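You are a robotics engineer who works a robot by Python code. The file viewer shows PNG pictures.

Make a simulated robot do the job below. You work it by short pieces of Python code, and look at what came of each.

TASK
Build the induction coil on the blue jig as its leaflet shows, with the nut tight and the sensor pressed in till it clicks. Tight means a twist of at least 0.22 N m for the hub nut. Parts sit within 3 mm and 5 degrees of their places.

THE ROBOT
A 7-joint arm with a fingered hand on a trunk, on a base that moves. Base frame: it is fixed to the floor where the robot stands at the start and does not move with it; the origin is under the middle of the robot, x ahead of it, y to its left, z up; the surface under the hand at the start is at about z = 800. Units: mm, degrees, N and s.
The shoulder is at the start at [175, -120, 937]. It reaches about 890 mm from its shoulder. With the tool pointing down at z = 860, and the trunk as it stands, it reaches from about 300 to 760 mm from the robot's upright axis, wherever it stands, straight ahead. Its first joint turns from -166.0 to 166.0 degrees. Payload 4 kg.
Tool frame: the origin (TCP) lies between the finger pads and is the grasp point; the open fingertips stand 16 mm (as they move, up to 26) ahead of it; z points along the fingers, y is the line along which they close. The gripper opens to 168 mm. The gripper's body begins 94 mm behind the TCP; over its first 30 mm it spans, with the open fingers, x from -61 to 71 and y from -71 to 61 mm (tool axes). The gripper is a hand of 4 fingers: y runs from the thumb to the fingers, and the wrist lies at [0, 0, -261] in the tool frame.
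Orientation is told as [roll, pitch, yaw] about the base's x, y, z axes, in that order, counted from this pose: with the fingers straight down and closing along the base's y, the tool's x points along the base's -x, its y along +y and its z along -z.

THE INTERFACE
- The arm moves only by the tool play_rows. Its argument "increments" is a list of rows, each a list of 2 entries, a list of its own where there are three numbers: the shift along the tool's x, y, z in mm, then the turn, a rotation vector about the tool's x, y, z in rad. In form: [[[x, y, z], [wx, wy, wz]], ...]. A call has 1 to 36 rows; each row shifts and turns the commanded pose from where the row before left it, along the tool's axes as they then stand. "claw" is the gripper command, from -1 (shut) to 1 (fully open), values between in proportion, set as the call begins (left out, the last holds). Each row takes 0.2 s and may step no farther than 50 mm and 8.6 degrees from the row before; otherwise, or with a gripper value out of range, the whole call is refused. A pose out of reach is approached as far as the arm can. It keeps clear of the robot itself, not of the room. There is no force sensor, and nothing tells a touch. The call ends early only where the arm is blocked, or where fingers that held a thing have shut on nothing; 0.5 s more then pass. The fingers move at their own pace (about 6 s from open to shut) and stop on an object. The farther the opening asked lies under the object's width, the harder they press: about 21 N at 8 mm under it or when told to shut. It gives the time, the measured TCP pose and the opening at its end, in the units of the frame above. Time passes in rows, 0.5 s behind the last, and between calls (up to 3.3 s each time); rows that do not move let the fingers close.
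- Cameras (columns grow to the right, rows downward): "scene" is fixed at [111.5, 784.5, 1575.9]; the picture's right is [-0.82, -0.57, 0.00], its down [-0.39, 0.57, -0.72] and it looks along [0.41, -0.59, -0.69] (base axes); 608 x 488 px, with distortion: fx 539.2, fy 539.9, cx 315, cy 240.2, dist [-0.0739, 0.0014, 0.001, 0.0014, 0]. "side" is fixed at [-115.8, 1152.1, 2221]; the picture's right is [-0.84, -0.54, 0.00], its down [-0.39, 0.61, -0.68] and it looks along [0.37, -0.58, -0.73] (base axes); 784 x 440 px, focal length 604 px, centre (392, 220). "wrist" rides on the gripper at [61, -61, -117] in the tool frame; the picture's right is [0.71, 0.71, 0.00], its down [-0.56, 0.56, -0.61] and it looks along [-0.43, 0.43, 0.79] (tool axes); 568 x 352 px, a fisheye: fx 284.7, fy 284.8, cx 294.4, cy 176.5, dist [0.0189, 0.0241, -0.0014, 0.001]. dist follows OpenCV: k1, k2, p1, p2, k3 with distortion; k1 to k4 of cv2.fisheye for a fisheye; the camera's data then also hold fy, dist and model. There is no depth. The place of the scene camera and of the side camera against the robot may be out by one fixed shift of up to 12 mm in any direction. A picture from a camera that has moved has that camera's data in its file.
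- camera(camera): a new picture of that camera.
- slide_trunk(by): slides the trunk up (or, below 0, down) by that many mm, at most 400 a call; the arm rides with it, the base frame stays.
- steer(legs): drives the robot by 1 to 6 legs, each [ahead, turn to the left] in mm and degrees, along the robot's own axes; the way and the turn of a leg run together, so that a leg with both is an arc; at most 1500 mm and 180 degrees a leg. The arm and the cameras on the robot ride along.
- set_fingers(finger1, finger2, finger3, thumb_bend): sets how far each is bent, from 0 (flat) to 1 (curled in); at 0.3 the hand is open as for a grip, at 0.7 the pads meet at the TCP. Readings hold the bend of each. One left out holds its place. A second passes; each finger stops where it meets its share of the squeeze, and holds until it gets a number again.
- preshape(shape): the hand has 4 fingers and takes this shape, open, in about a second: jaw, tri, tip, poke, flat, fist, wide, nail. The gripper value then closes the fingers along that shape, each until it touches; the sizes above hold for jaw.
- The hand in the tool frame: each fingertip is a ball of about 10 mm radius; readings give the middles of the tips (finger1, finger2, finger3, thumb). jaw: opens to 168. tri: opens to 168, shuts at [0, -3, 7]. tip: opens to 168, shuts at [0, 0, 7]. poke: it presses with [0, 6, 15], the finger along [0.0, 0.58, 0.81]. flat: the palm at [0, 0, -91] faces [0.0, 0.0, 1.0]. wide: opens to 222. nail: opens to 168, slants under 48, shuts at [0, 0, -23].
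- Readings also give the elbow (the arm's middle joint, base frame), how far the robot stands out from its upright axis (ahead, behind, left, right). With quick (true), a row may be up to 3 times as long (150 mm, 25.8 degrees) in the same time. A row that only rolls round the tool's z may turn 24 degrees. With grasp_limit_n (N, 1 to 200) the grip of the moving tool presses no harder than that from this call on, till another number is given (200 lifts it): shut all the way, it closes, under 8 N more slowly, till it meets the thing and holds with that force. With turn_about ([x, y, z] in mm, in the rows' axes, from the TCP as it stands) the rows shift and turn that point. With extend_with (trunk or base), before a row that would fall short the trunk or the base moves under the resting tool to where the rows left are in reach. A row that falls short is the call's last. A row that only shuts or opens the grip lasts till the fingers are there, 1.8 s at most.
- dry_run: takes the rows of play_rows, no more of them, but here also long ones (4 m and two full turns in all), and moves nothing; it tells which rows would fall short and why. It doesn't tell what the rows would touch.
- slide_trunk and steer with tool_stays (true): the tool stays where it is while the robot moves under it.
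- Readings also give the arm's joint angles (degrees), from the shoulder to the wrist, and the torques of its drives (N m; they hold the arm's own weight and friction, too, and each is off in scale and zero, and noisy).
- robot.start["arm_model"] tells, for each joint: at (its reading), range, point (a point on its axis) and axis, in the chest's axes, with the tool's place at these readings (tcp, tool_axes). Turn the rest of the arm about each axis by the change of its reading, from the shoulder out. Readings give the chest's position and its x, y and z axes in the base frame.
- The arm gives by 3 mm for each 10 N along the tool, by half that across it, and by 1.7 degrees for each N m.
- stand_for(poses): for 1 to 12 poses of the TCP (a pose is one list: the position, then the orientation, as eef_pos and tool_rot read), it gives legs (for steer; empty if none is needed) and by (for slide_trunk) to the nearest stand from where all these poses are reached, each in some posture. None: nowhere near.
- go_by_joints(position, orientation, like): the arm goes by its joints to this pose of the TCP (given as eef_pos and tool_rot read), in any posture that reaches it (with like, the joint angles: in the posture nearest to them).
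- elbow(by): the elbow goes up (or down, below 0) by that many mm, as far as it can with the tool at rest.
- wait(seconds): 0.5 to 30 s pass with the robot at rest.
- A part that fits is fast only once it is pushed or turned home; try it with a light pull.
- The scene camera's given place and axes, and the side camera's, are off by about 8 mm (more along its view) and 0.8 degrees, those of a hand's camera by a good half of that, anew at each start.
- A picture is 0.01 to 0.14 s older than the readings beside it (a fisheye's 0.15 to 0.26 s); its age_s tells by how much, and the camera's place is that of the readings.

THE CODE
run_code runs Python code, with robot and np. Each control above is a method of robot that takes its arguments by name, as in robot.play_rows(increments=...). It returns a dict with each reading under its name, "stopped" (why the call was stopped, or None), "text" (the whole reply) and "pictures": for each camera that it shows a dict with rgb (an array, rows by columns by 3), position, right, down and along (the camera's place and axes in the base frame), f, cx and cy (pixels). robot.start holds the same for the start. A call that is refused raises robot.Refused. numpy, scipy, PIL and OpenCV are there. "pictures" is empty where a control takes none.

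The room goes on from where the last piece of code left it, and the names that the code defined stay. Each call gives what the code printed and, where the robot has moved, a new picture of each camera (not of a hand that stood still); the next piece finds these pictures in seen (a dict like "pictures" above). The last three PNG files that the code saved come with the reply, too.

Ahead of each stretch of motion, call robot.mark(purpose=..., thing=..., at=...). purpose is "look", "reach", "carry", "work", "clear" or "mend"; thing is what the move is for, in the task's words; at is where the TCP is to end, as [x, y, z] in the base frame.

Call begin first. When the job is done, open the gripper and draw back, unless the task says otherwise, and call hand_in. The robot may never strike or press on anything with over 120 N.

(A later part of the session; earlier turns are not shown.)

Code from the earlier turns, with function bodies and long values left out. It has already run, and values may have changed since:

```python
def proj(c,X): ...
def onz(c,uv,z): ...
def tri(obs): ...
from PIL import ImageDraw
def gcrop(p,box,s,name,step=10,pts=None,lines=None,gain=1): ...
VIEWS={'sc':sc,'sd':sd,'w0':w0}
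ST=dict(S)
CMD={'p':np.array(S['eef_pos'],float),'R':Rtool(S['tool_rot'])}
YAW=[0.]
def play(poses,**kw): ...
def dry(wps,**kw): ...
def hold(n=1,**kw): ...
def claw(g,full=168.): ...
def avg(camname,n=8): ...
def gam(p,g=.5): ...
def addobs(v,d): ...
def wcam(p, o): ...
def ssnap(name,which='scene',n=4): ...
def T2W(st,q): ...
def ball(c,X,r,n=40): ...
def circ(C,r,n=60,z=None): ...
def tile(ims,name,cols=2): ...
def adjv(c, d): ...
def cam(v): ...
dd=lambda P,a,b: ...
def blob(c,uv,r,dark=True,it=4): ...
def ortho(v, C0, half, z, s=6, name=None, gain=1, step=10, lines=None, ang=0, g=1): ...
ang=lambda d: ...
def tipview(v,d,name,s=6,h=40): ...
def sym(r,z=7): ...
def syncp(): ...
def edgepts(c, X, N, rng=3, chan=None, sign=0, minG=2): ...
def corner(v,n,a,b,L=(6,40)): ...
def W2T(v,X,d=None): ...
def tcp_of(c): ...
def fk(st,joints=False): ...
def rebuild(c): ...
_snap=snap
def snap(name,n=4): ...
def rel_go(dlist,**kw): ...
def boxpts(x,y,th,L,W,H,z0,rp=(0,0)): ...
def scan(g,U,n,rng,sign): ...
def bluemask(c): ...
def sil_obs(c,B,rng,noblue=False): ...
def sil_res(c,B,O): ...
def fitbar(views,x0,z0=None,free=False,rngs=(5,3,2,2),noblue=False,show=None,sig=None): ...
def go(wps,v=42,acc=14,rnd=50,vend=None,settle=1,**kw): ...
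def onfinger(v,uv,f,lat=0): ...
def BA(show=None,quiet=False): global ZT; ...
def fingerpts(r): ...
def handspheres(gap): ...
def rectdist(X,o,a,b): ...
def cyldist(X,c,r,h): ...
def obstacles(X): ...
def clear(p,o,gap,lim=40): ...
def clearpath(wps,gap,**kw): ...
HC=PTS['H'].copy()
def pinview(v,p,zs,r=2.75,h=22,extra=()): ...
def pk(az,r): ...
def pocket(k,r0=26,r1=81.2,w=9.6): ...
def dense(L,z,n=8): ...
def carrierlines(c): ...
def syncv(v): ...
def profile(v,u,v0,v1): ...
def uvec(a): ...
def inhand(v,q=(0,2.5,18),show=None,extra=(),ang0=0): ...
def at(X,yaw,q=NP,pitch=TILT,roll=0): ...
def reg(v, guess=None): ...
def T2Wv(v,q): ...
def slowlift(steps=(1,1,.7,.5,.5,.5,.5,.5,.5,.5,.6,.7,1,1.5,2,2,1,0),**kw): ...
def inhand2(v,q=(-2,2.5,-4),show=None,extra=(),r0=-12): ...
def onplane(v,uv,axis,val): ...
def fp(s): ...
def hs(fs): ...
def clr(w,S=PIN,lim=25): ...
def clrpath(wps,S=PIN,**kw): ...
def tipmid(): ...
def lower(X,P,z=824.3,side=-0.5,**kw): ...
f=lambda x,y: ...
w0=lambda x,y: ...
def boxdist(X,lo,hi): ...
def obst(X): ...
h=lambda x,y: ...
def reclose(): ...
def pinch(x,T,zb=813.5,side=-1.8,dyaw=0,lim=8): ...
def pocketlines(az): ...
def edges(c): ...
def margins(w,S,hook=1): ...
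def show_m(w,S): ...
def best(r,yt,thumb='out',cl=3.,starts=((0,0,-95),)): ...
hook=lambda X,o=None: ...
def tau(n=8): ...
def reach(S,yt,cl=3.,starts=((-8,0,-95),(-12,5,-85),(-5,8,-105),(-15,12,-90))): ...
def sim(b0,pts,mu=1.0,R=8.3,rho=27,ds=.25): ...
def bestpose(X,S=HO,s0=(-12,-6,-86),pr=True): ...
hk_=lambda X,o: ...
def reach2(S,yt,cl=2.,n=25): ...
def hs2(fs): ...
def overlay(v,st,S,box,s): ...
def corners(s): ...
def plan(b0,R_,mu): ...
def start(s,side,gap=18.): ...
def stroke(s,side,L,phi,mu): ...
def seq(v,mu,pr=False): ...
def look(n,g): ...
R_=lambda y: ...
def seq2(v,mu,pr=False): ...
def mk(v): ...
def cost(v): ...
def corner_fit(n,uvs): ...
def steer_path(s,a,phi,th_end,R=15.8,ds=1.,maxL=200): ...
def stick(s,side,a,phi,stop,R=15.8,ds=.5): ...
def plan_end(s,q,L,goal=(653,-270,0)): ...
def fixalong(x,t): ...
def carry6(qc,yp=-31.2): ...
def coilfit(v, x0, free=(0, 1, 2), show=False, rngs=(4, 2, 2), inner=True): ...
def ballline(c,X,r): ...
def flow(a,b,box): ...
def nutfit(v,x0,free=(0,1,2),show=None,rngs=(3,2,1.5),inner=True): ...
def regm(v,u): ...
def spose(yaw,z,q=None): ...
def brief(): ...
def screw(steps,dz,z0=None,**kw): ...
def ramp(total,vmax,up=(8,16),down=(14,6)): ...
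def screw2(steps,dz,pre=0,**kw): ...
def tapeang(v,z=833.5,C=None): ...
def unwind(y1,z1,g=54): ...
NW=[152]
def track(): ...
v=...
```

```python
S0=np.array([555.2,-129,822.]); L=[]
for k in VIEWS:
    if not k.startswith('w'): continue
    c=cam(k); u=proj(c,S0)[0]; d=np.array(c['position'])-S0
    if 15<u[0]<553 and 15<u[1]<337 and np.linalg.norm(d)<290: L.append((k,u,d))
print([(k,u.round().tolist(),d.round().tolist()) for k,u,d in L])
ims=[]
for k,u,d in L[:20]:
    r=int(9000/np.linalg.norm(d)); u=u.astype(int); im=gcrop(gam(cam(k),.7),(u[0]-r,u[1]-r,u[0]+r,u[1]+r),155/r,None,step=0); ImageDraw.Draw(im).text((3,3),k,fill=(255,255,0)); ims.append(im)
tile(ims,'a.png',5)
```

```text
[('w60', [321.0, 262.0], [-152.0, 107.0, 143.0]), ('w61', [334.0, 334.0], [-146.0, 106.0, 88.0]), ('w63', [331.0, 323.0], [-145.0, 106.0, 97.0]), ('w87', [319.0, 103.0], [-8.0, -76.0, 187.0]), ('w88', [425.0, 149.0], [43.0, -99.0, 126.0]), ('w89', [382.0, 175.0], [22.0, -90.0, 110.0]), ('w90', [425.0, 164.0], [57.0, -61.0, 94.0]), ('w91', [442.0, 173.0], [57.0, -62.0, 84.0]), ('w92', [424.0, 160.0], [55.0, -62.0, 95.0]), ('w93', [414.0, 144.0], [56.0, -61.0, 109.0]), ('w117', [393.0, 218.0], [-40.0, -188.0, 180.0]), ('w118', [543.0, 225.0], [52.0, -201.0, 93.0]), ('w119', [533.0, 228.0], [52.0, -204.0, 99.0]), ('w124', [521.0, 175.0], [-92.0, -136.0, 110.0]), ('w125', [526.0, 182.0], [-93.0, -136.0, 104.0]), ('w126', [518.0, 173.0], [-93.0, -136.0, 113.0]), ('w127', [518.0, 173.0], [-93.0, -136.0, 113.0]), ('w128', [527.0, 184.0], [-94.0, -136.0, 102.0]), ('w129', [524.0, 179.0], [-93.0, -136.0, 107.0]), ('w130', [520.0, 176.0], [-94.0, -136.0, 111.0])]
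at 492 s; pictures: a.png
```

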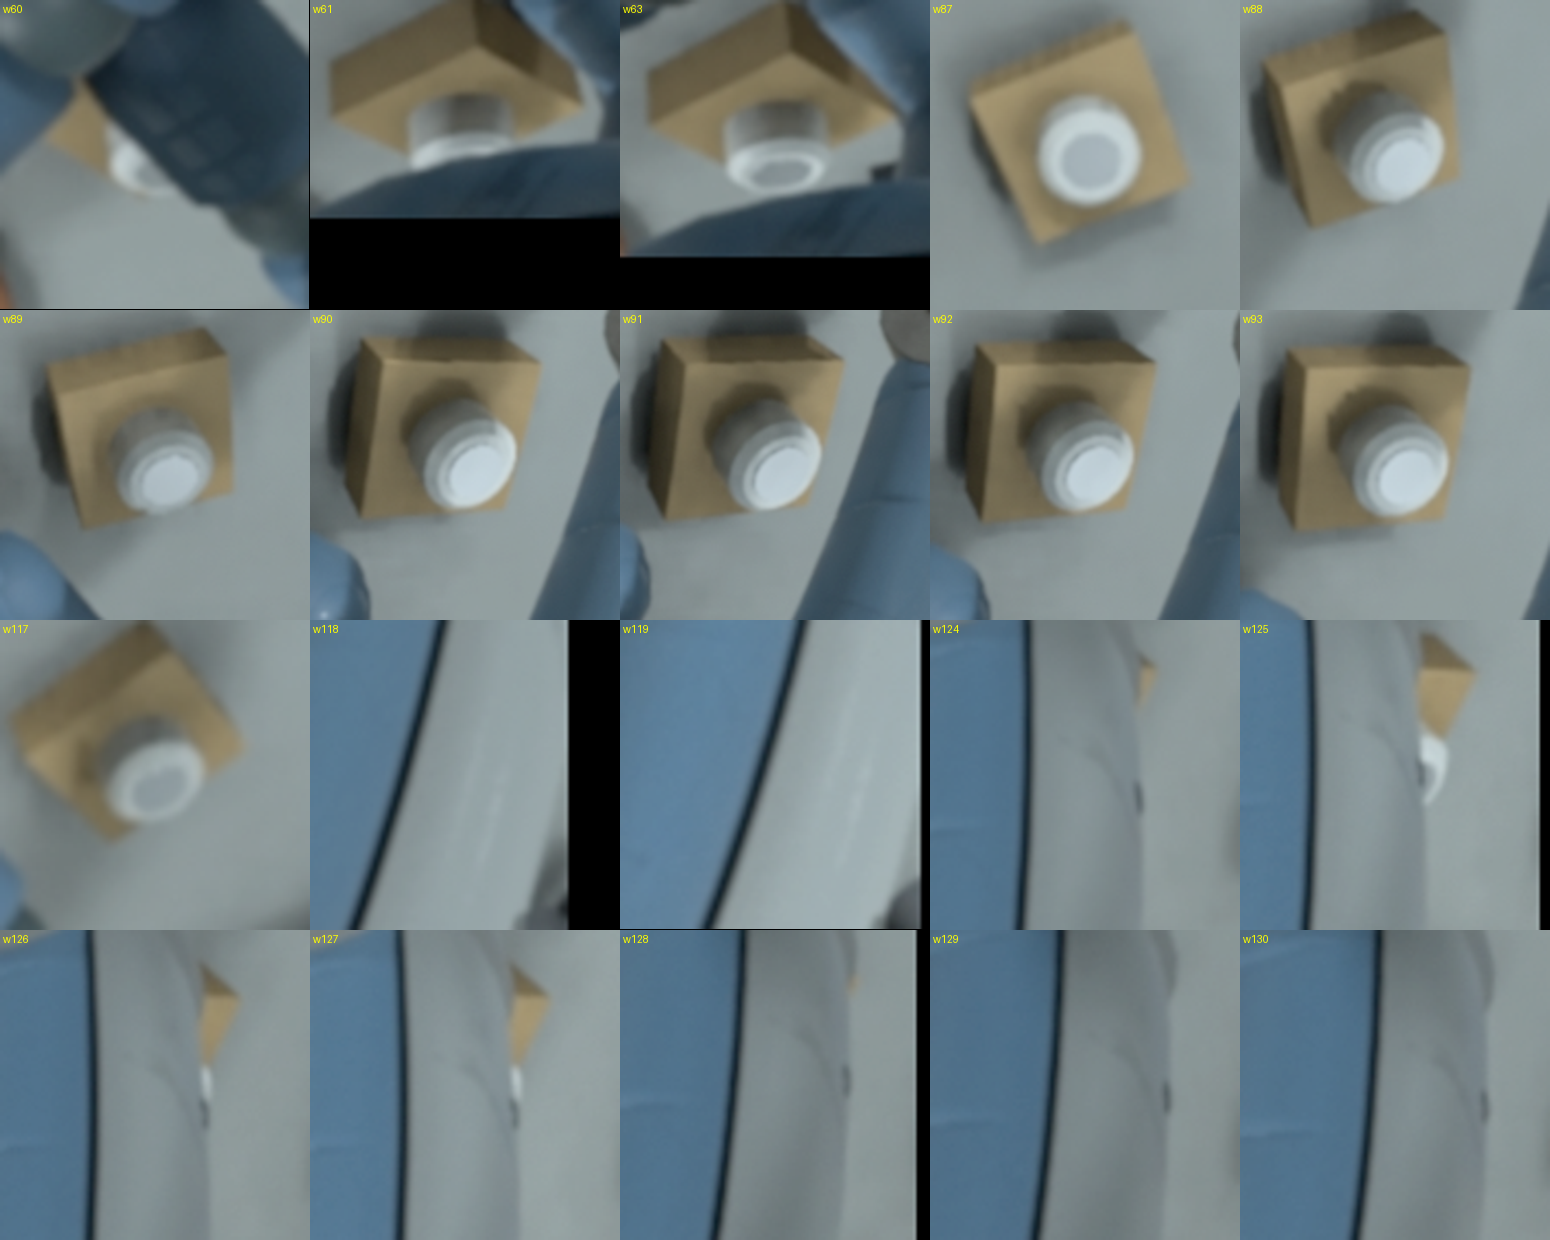

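```python
def px(k,X,Y,i):
    u,d=[(u,d) for kk,u,d in L if kk==k][0]; r=int(9000/np.linalg.norm(d)); u=u.astype(int); s=155/r
    return np.array([(X-310*(i%5))/s-.5+u[0]-r,(Y-310*(i//5))/s-.5+u[1]-r])
top={'w63':px('w63',777,173,2),'w87':px('w87',1091,161,3),'w88':px('w88',1403,164,4),'w89':px('w89',169,480,5),'w90':px('w90',477,474,6),'w93':px('w93',1406,474,9),'w117':px('w117',159,788,10)}
print(tri([(cam(k),u) for k,u in top.items()]))
# w90: block corners
c=cam('w90')
bb=[onz(c,px('w90',*p,6),ZT)[0] for p in ((361,339),(501,338),(344,484))]; print(bb)
def zabove(c,B,u):
    zs=np.arange(800,840,.1); U=proj(c,np.c_[np.tile(B[:2],(len(zs),1)),zs]); e=np.linalg.norm(U-u,axis=1); return round(zs[e.argmin()],1),round(e.min(),2)
print([zabove(c,b,px('w90',*p,6)) for b,p in zip(bb,((384,360),(541,363),(362,518)))])
tt=[onz(c,px('w90',*p,6),813)[0] for p in ((384,360),(541,363),(362,518),(504,507))]; print(tt); Cb=np.mean(tt,0); print(Cb,zabove(c,Cb,top['w90']))
tile([gcrop(gam(cam('w145'),.8),(220,285,380,352),8,None,step=0).rotate(180),gcrop(gam(cam('w148'),.8),(490,30,568,330),3.5,None,step=0).rotate(90,expand=True),gcrop(gam(cam('w123'),.8),(150,235,320,340),6,None,step=0).rotate(180)],'a.png',1)
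```

```text
(array([ 554.99, -129.54,  825.53]), [array([-0. ,  0.2]), array([0.1, 0.4]), array([0.8, 0.2]), array([-2.6, -1.4]), array([ 0.1, -0.4]), array([ 0. , -0.2]), array([1. , 0.1])])
[array([ 572.17, -147.77,  800.77]), array([ 539.48, -147.31,  800.77]), array([ 573.52, -113.2 ,  800.77])]
[(np.float64(813.4), np.float64(1.21)), (np.float64(816.5), np.float64(1.54)), (np.float64(814.3), np.float64(0.42))]
[array([ 571.65, -147.95,  813.  ]), array([ 536.57, -146.41,  813.  ]), array([ 572.85, -112.3 ,  813.  ]), array([ 537.73, -111.32,  813.  ])]
[ 554.7 -129.5  813. ] (np.float64(825.4), np.float64(0.73))
at 492 s; pictures: a.png
```

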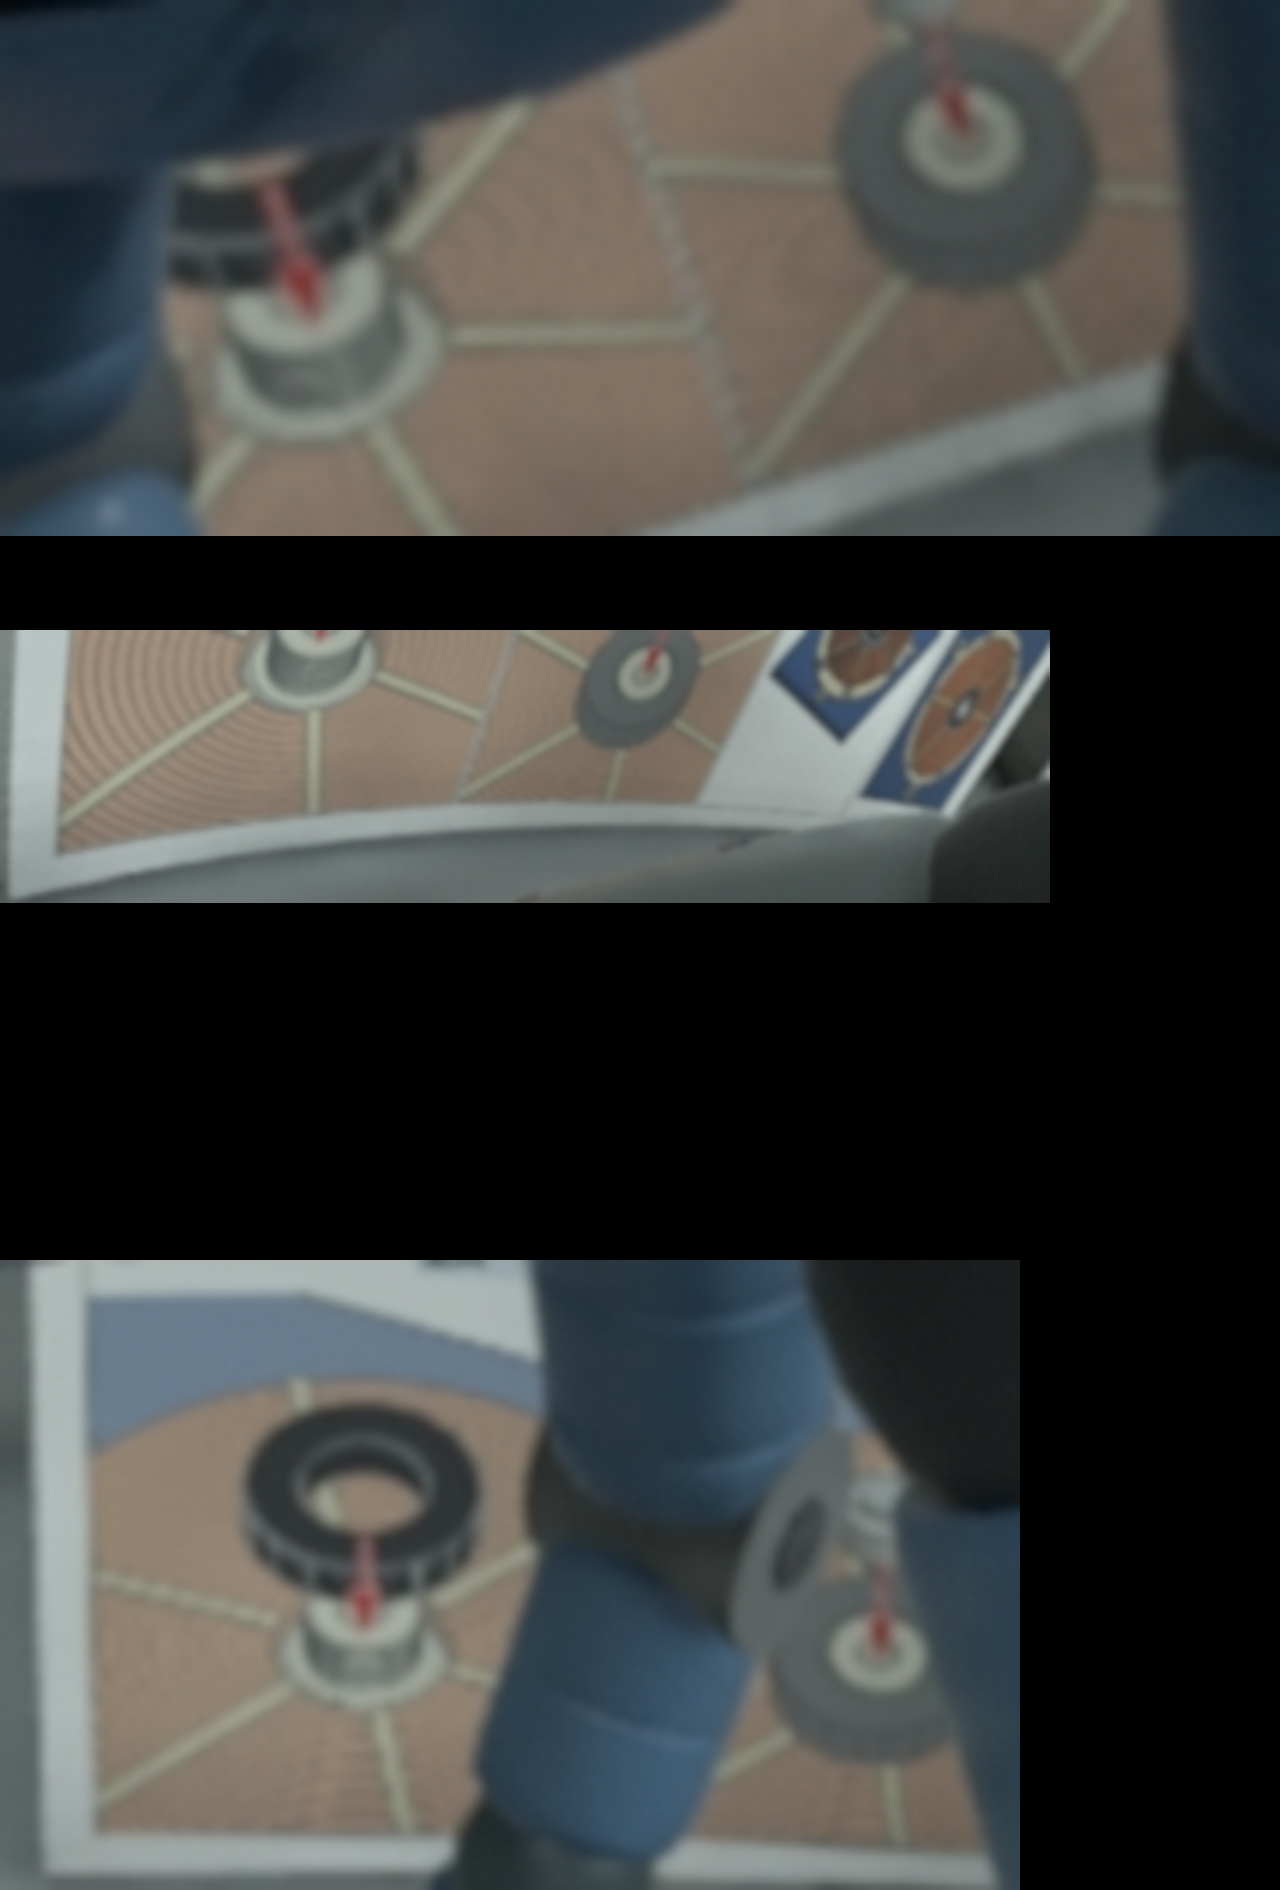

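```python
robot.mark(purpose='clear',thing='hub nut',at=[544.6,200.0,876.0])
play([spose(-136,853),spose(-135.6,854.5),spose(-135.6,855.5)],claw=claw(52)); brief()
snap('w158',3)
robot.mark(purpose='reach',thing='sensor',at=[555.0,-129.5,831.5])
go([[544.6,206,878,0,0,-136],[546,165,880,0,0,-137]],v=24,acc=9,vend=24,rnd=14,settle=0)
go([[556,-126,876,0,0,-137],[556,-129.3,845,0,0,-137]],v=42,acc=16,vend=7,rnd=24,settle=2,claw=claw(28))
snap('w159',4); st=VIEWS['w159']['st']; T=T2W(st,st['fingertips']); print(T.mean(0))
c=cam('w159'); S1=np.array([555,-129.5,825.5])
tile([gcrop(gam(c,.7),(245,90,345,190),7,None,step=10,lines=[proj(c,circ(S1,6)),proj(c,circ(S1-[0,0,1.5],10)),proj(c,circ(S1-[0,0,12],10))]),gcrop(gam(cam('w158'),.5),(235,95,355,215),5.8,None,step=10)],'a.png')
```

```text
t 493.8 stopped None pos [544.6, 208.1, 856.3] rot [0.3, 0.2, -135.8] gap 53.3 | cmd [544.6 207.  855.5] [   0.     0.  -135.6]
  tips [[35.5, -0.6, 7.2], [0.4, 35.5, 7.2], [-35.3, 0.6, 7.1], [-0.7, -36.5, 6.6]] bend [0.58, 0.58, 0.57, 0.57]
  q [52.1, -115.9, 26.2, 95.1, 0.8, 58.6, 105.1] tau [1.33, 0.38, -19.09, -5.98, -0.07, -0.23, 0.02] chest [182.8, -6.4, 1015.4] [184.5, -6.3, -3.7]
   dz 0.8 yaw lag -0.2 tau3,4,7 [-19.09, -5.98, 0.02]
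w158 pose [544.66 208.24 857.45] [   0.37    0.19 -135.81] minus cmd [0.06 1.24 1.95]
t 495.1 stopped None pos [544.7, 165.3, 879.7] rot [0.1, 0.2, -137.3] gap 53.3 | cmd [546. 165. 880.] [   0.    0. -137.]
  tips [[35.5, -0.6, 7.2], [0.4, 35.5, 7.2], [-35.3, 0.6, 7.1], [-0.7, -36.5, 6.6]] bend [0.58, 0.58, 0.57, 0.57]
  q [56.5, -115.8, 19.3, 100.1, 0.3, 60.5, 102.5] tau [0.98, 0.67, -17.28, -6.78, 0.03, 0.01, 0.02] chest [182.9, -6.2, 1015.4] [184.5, -6.3, -3.7]
t 497.9 stopped None pos [554.5, -127.9, 846.9] rot [0.1, 0.0, -137.3] gap 28.0 | cmd [ 556.  -129.3  845. ] [   0.    0. -137.]
  tips [[23.3, 0.0, 6.2], [-0.2, 22.8, 5.4], [-22.2, 0.3, 7.1], [0.1, -22.7, 7.1]] bend [0.64, 0.64, 0.63, 0.64]
  q [84.5, -97.2, 7.9, 123.8, 0.1, 48.1, 56.1] tau [1.27, 0.05, -13.51, -5.57, 0.01, -0.05, 0.05] chest [182.7, -6.5, 1015.7] [184.5, -6.3, -3.7]
w159 pose [ 554.04 -128.08  847.34] [   0.18    0.04 -137.28] minus cmd [-1.96  1.22  2.34]
[ 554.31 -128.    840.89]
at 498 s; pictures: scene, wrist, side, a.png
```

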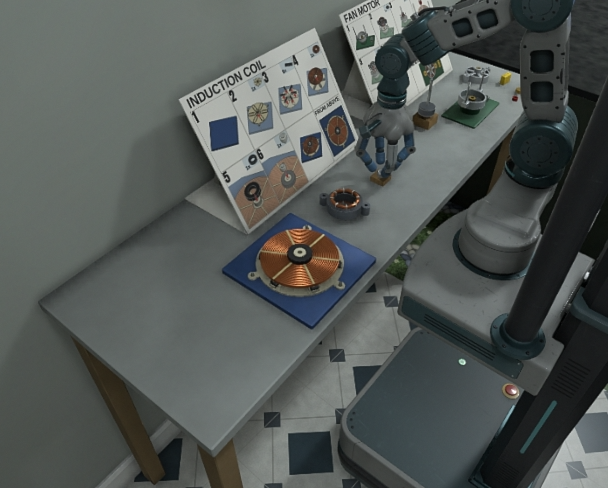

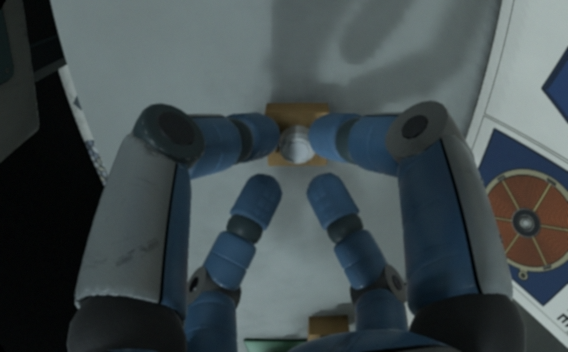

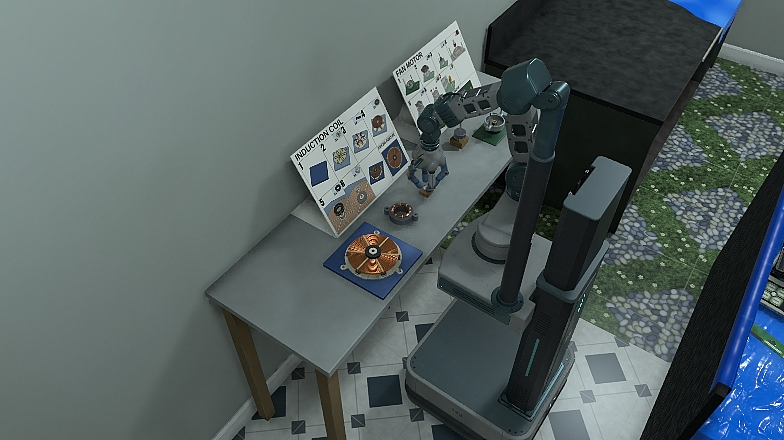

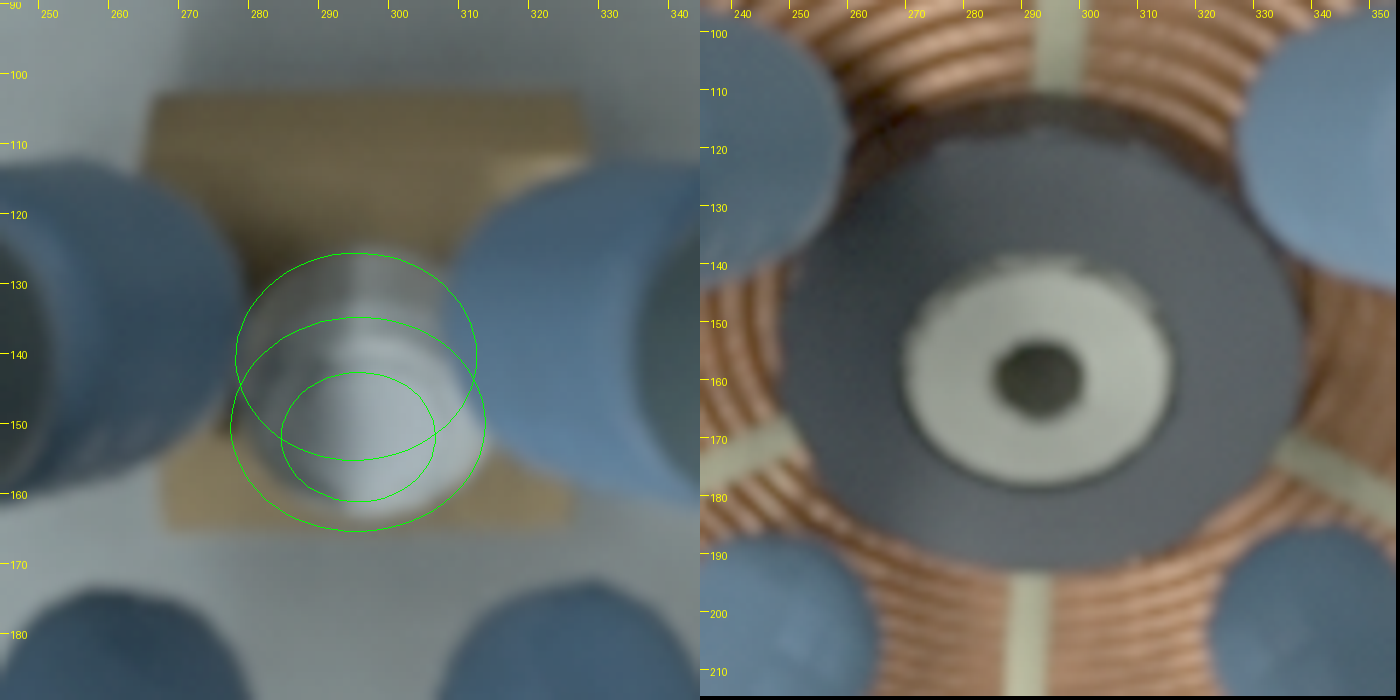

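```python
rel_go([[1.1,-0.7,-5,0],[1.1,-0.7,-16.7,0]],v=5,acc=2.5,rnd=3,settle=0,claw=claw(22))
hold(3,claw=-1.0,grasp_limit_n=10); brief()
snap('w160',3); gcrop(gam(cam('w160'),.7),(245,100,345,200),7,'a.png',step=10)
```

```text
t 499.3 stopped None pos [555.9, -129.9, 831.5] rot [0.1, 0.1, -137.2] gap 21.7 | cmd [ 557.1 -130.   828.3] [   0.    0. -137.]
  tips [[20.3, 0.5, 7.2], [0.7, 19.1, 7.0], [-21.1, 0.2, 7.0], [0.3, -20.3, 7.2]] bend [0.65, 0.65, 0.65, 0.65]
  q [88.5, -100.6, 12.4, 121.4, 0.0, 46.0, 55.5] tau [1.61, 0.8, -11.22, -4.36, -0.09, -0.52, -0.03] chest [183.9, -6.1, 1017.0] [184.5, -6.3, -3.7]
t 500.5 stopped None pos [557.5, -129.4, 831.0] rot [0.3, 0.2, -137.3] gap 17.3 | cmd [ 557.1 -130.   828.3] [   0.    0. -137.]
  tips [[15.9, -0.4, 5.8], [-0.5, 15.7, 5.8], [-16.9, -0.5, 6.3], [0.2, -16.3, 5.9]] bend [0.67, 0.67, 0.67, 0.66]
  q [88.5, -100.7, 12.5, 121.5, 0.1, 45.8, 55.5] tau [1.27, 0.1, -12.4, -3.93, 0.02, 0.05, -0.01] chest [183.9, -6.1, 1016.9] [184.5, -6.3, -3.7]
   dz 2.7 yaw lag -0.3 tau3,4,7 [-12.4, -3.93, -0.01]
w160 pose [ 557.02 -129.38  831.84] [   0.28    0.14 -137.23] minus cmd [-0.08  0.62  3.54]
at 501 s; pictures: scene, wrist, side, a.png
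```

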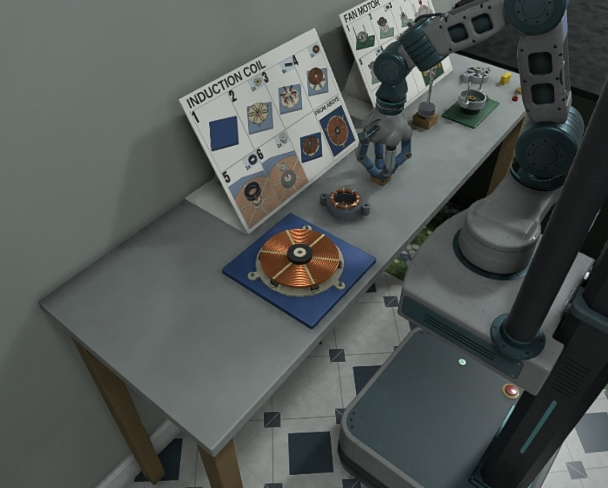

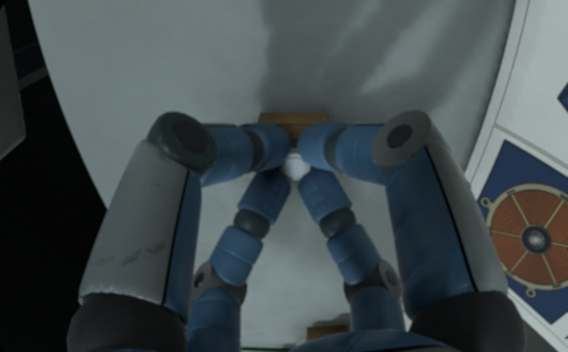

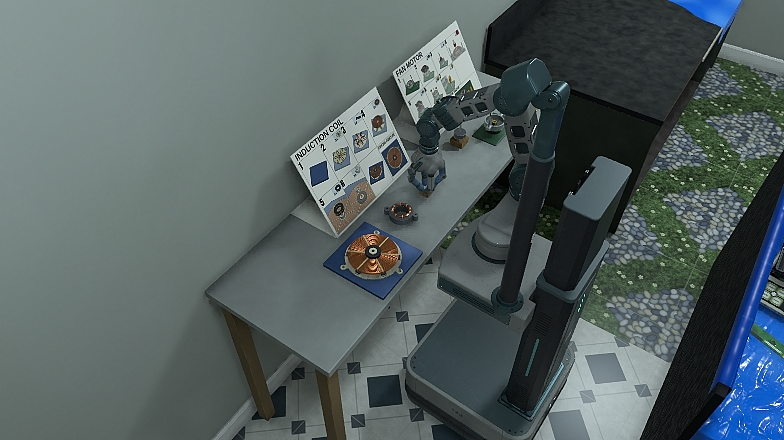

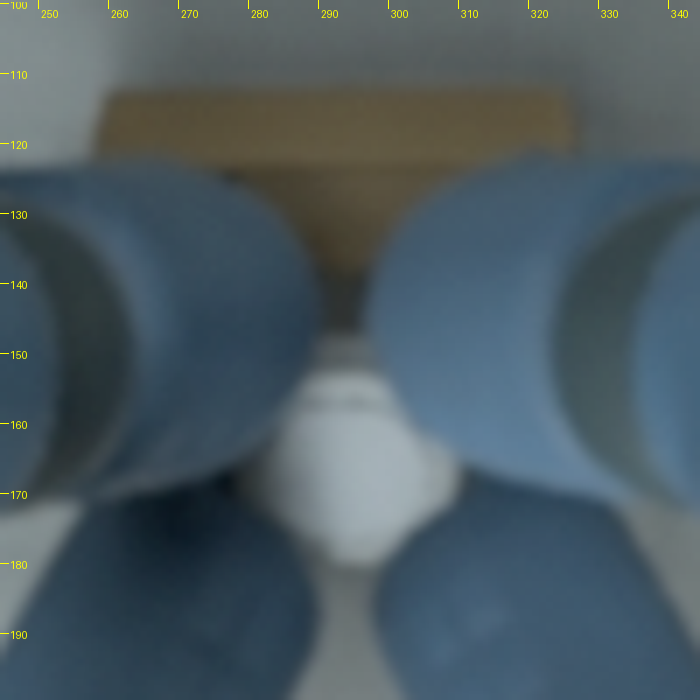

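```python
robot.mark(purpose='carry',thing='sensor',at=[544.6,205.9,862.0])
p=CMD['p'].copy(); play([(p+[-0.5,0,z],CMD['R']) for z in np.cumsum((1,2,3,4,5,5,4,2))]); brief()
snap('w161',3); ssnap('sc161')
tile([gcrop(gam(cam('w161'),.7),(245,90,345,190),7,None,step=10),gcrop(gam(cam('sc161'),.7),(355,145,405,195),14,None,step=10)],'a.png')
```

```text
t 502.4 stopped None pos [555.5, -129.5, 855.9] rot [0.3, 0.1, -137.3] gap 16.5 | cmd [ 556.6 -130.   854.3] [   0.    0. -137.]
  tips [[15.9, -0.4, 5.8], [-0.5, 15.7, 5.8], [-16.1, 0.5, 6.1], [0.2, -16.3, 5.9]] bend [0.67, 0.67, 0.67, 0.66]
  q [88.0, -100.1, 8.8, 120.5, 0.1, 50.5, 55.5] tau [0.9, 0.47, -13.41, -6.05, -0.09, 0.04, -0.01] chest [184.0, -6.2, 1016.9] [184.5, -6.3, -3.7]
   dz 1.6 yaw lag -0.3 tau3,4,7 [-13.41, -6.05, -0.01]
w161 pose [ 554.95 -129.47  855.77] [   0.21    0.09 -137.29] minus cmd [-1.65  0.53  1.47]
at 502 s; pictures: scene, wrist, side, a.png
```

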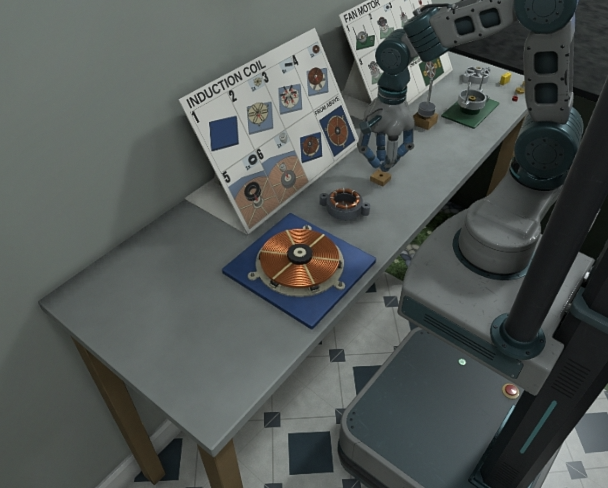

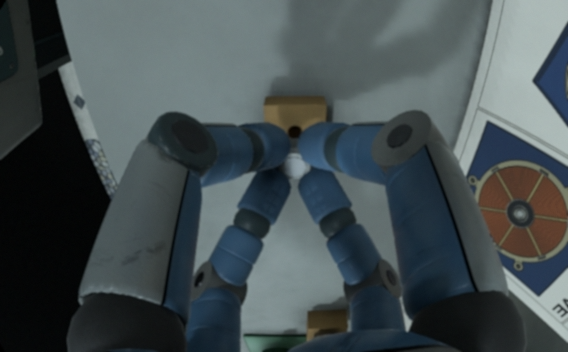

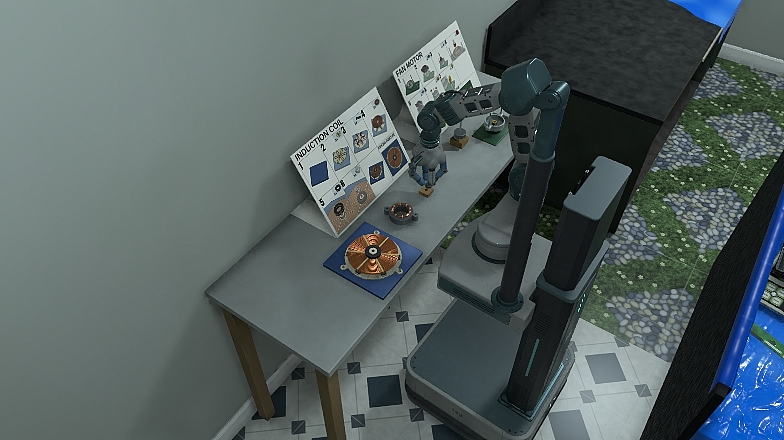

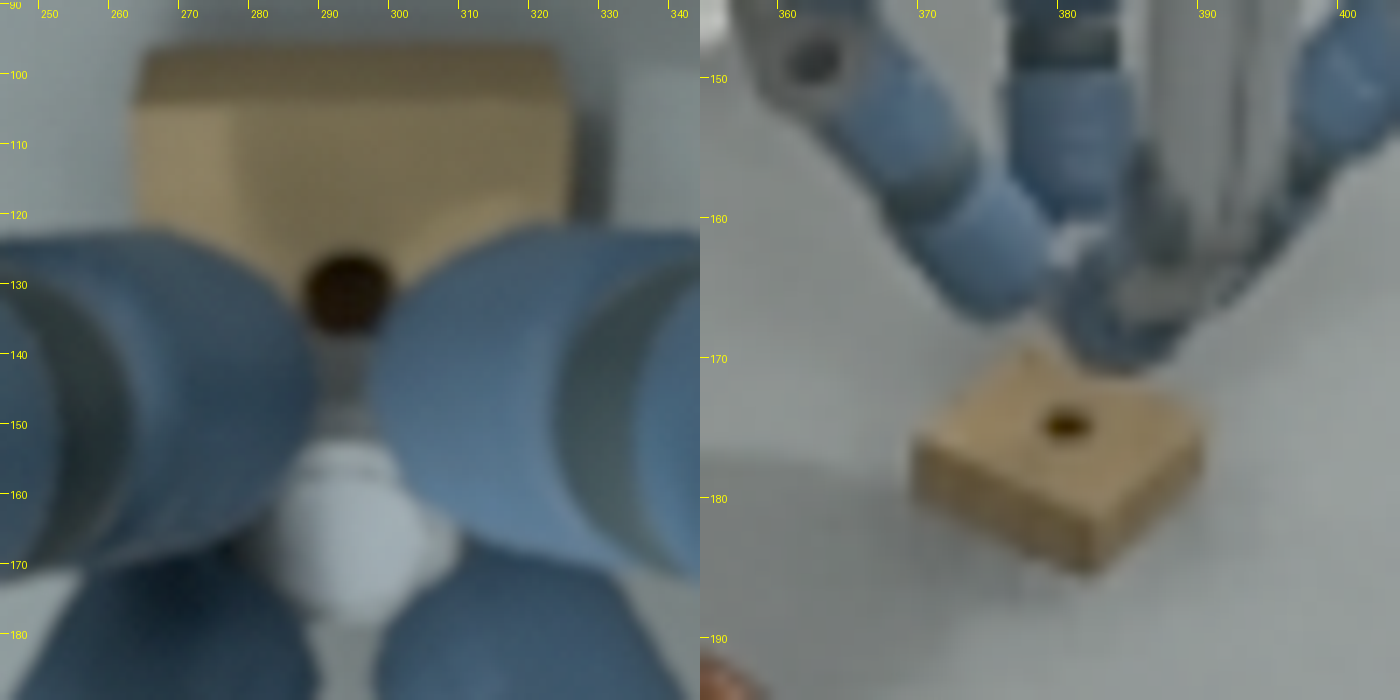

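```python
print('top',onplane('w160',[294.2,167.2],2,6.2),onplane('w161',[294.2,166.3],2,6.9),'hole',onplane('w161',[294.4,131.6],2,40))
go([[556,-124,880,0,0,-137],[544.6,200,883,0,0,-137],[544.6,206.8,879.5,0,0,-137]],v=38,acc=9,vend=6,rnd=[22,6],settle=2)
snap('w162',4); c=cam('w162')
gcrop(gam(c,.7),(255,95,335,185),10,'a.png',step=5,lines=[proj(c,circ(HC,4.3))])
```

```text
top [-0.1   0.14  6.2 ] [-0.07  0.11  6.9 ] hole [ 1.35 -0.77 40.  ]
t 505.9 stopped None pos [545.1, 206.6, 881.2] rot [0.3, 0.1, -137.3] gap 16.5 | cmd [544.6 206.8 879.5] [   0.    0. -137.]
  tips [[15.9, -0.4, 5.8], [-0.5, 15.7, 5.8], [-16.1, 0.5, 6.1], [0.2, -16.3, 5.9]] bend [0.67, 0.67, 0.67, 0.66]
  q [51.3, -114.8, 23.6, 93.9, 0.4, 62.4, 106.7] tau [1.13, 0.03, -19.45, -6.62, -0.12, -0.08, 0.07] chest [184.1, -6.1, 1016.6] [184.5, -6.3, -3.7]
w162 pose [544.75 206.26 880.91] [   0.24    0.1  -137.3 ] minus cmd [ 0.15 -0.54  1.41]
at 506 s; pictures: scene, wrist, side, a.png
```

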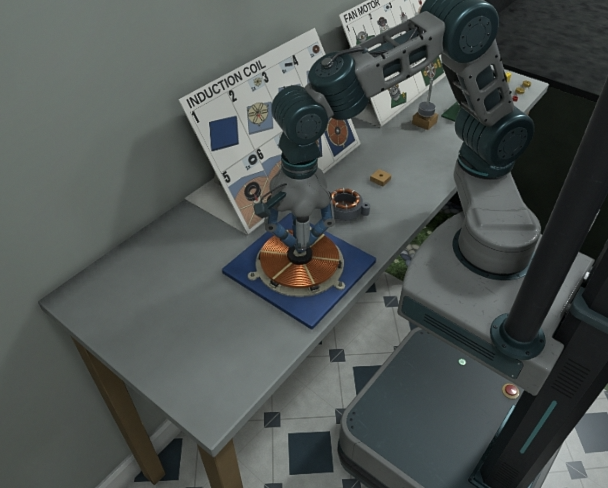

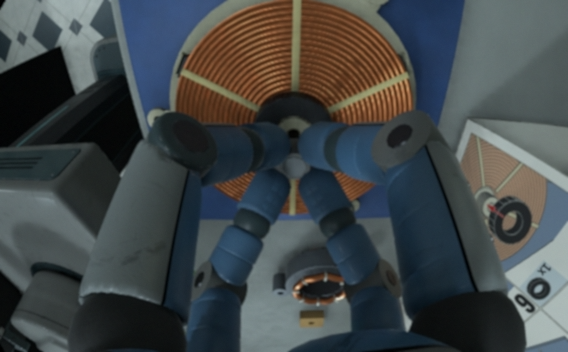

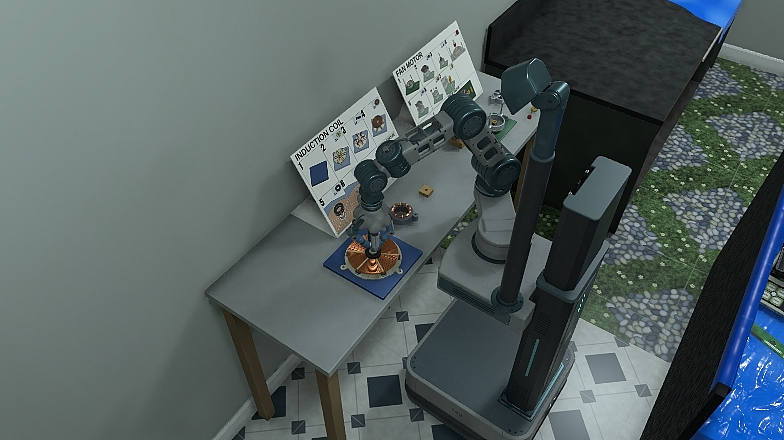

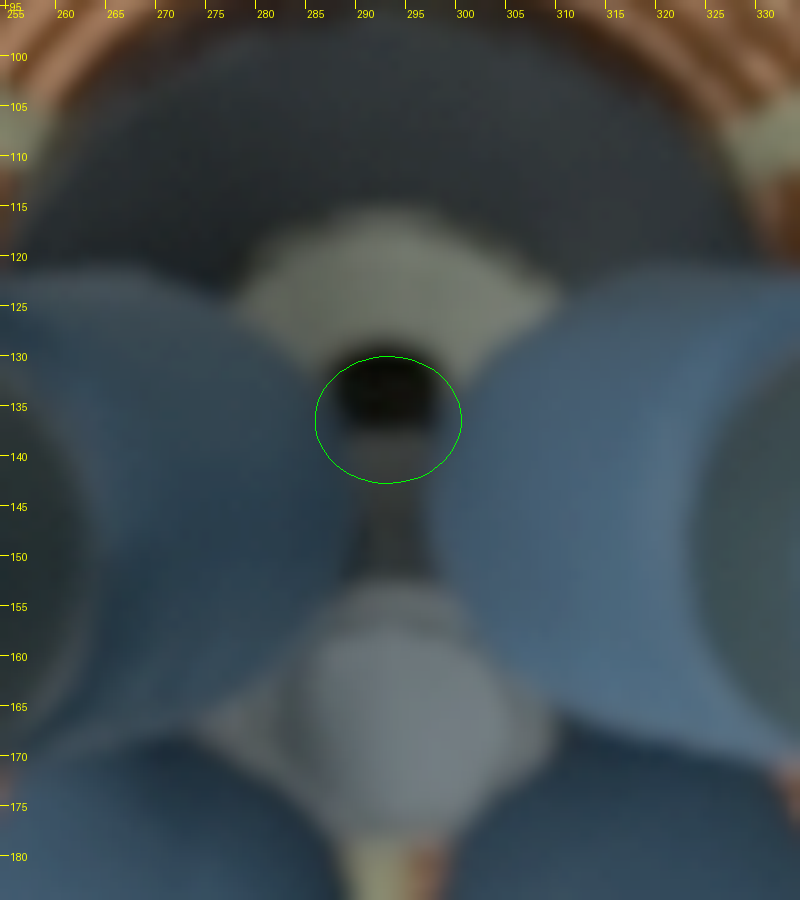

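```python
def hubtool(v,uv=None):
    xc=coilfit(v,[545.6,207.3,833.4,0,0,75.5,17.3,5.9],free=(0,1,2),inner=False,rngs=(4,2,2)); print('tapes',tapeang(v,xc[2],xc[:2]))
    H=onz(cam(v),uv,xc[2]+10.35)[0] if uv is not None else xc[:3]-CH
    return xc,H
xc,H=hubtool('w158',[293.0,160.2]); print('coil-hub',xc[:3]-H)
xc,H=hubtool('w162',[293.3,134.9]); CH=xc[:3]-H; print('coil-hub',CH)
QS=np.array([-0.1,0.1,27]); e=T2Wv('w162',QS)[0]-H; print('stem tip - bore',e,H)
```

```text
w158 [544.63 207.73 833.28   0.     0.    75.5   17.3    5.9 ] 85 0.3070203319849541 in tool [-0.46  0.19 24.17]
tapes [-1.6, -1.0, -0.6, -1.1, -1.8]
coil-hub [  0.44   0.67 -10.35]
w162 [544.63 207.2  833.31   0.     0.    75.5   17.3    5.9 ] 67 0.34623206364024234 in tool [ 0.47 -0.97 47.6 ]
tapes [-2.1, -1.8, -1.0, -0.9]
coil-hub [ -0.04   0.2  -10.35]
stem tip - bore [ 0.19 -0.93 10.25] [544.67 207.   843.66]
at 506 s; pictures: none, as the robot has not moved
```

```python
rel_go([[-0.3,0.7,-7.5,0]],v=3,acc=1.8,settle=1); brief()
snap('w163',3); xc,H=hubtool('w163'); e=T2Wv('w163',QS)[0]-H; print('stem tip - bore',e,H)
```

```text
t 507.0 stopped None pos [544.1, 206.7, 874.1] rot [0.3, 0.1, -137.3] gap 16.5 | cmd [544.3 207.5 872. ] [   0.    0. -137.]
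  tips [[15.9, -0.4, 5.8], [-0.5, 15.7, 5.8], [-16.1, 0.5, 6.1], [0.2, -16.3, 5.9]] bend [0.67, 0.67, 0.67, 0.66]
  q [51.3, -115.0, 24.2, 94.5, 0.4, 61.3, 106.8] tau [1.37, 0.02, -19.17, -6.22, 0.0, -0.2, 0.04] chest [184.0, -6.0, 1016.6] [184.5, -6.3, -3.7]
   dz 2.1 yaw lag -0.3 tau3,4,7 [-19.17, -6.22, 0.04]
w163 pose [543.63 207.71 874.18] [   0.23    0.07 -137.33] minus cmd [-0.67  0.21  2.18]
w163 [543.46 207.79 833.34   0.     0.    75.5   17.3    5.9 ] 72 0.3563904480500255 in tool [-0.12 -0.34 40.84]
tapes [-2.0, -1.8, -1.2, -1.1]
stem tip - bore [ 0.22 -0.08  3.49] [543.5  207.59 843.69]
at 507 s; pictures: scene, wrist, side
```

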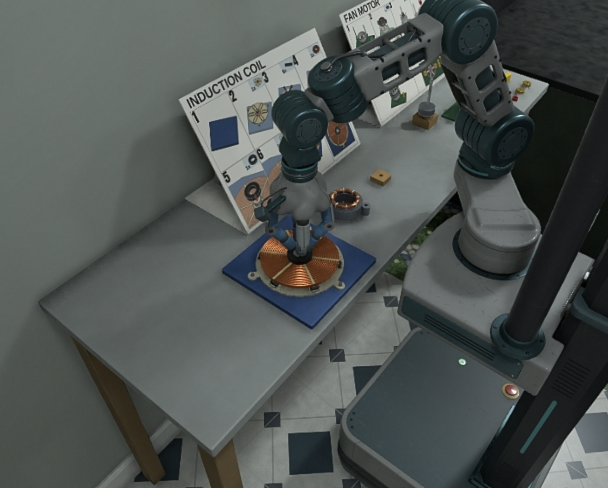

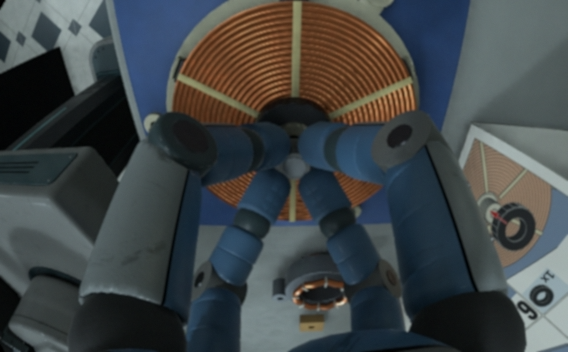

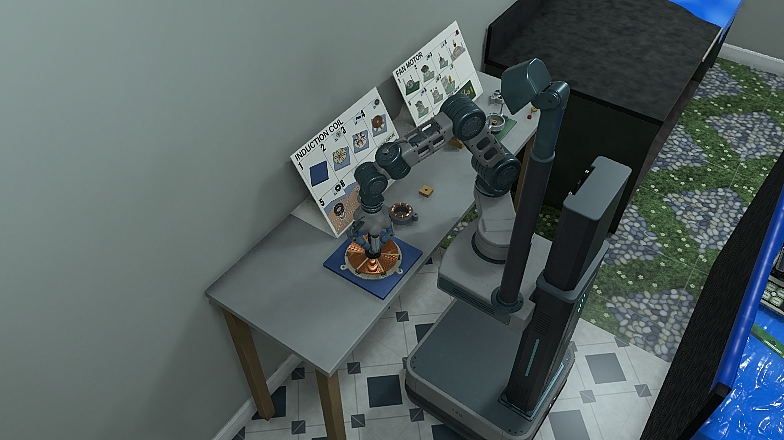

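```python
rel_go([[-0.1,0,-11,0]],v=2.5,acc=1.5,settle=1); brief()
snap('w164',3); xc,H=hubtool('w164'); e=T2Wv('w164',[-.1,.1,18.3])[0]-H; print('cap bottom - hub top',e,H)
tile([gcrop(gam(cam(v),.6),(255,105,335,195),9,None,step=5) for v in ('w163','w164')],'a.png')
```

```text
t 508.5 stopped None pos [544.5, 206.5, 864.6] rot [0.3, 0.1, -137.3] gap 16.9 | cmd [544.2 207.5 861. ] [   0.    0. -137.]
  tips [[15.9, -0.4, 5.8], [-0.5, 15.7, 5.8], [-16.1, 0.5, 6.1], [0.2, -16.3, 5.9]] bend [0.67, 0.67, 0.67, 0.66]
  q [54.1, -117.4, 26.6, 93.1, 0.4, 60.2, 106.4] tau [1.43, -0.01, -19.71, -6.24, -0.24, -0.15, -0.01] chest [184.1, -6.1, 1017.1] [184.5, -6.3, -3.7]
   dz 3.6 yaw lag -0.3 tau3,4,7 [-19.71, -6.24, -0.01]
w164 pose [544.16 207.31 863.67] [   0.23    0.09 -137.29] minus cmd [-0.04 -0.19  2.67]
w164 [544.87 207.28 833.11   0.     0.    75.5   17.3    5.9 ] 75 0.36769955324351594 in tool [ 0.45  0.38 30.56]
tapes [-2.1, -1.6, -0.8, 0.2, -1.0, -2.2]
cap bottom - hub top [-0.68  0.05  1.91] [544.91 207.08 843.46]
at 509 s; pictures: scene, wrist, side, a.png
```

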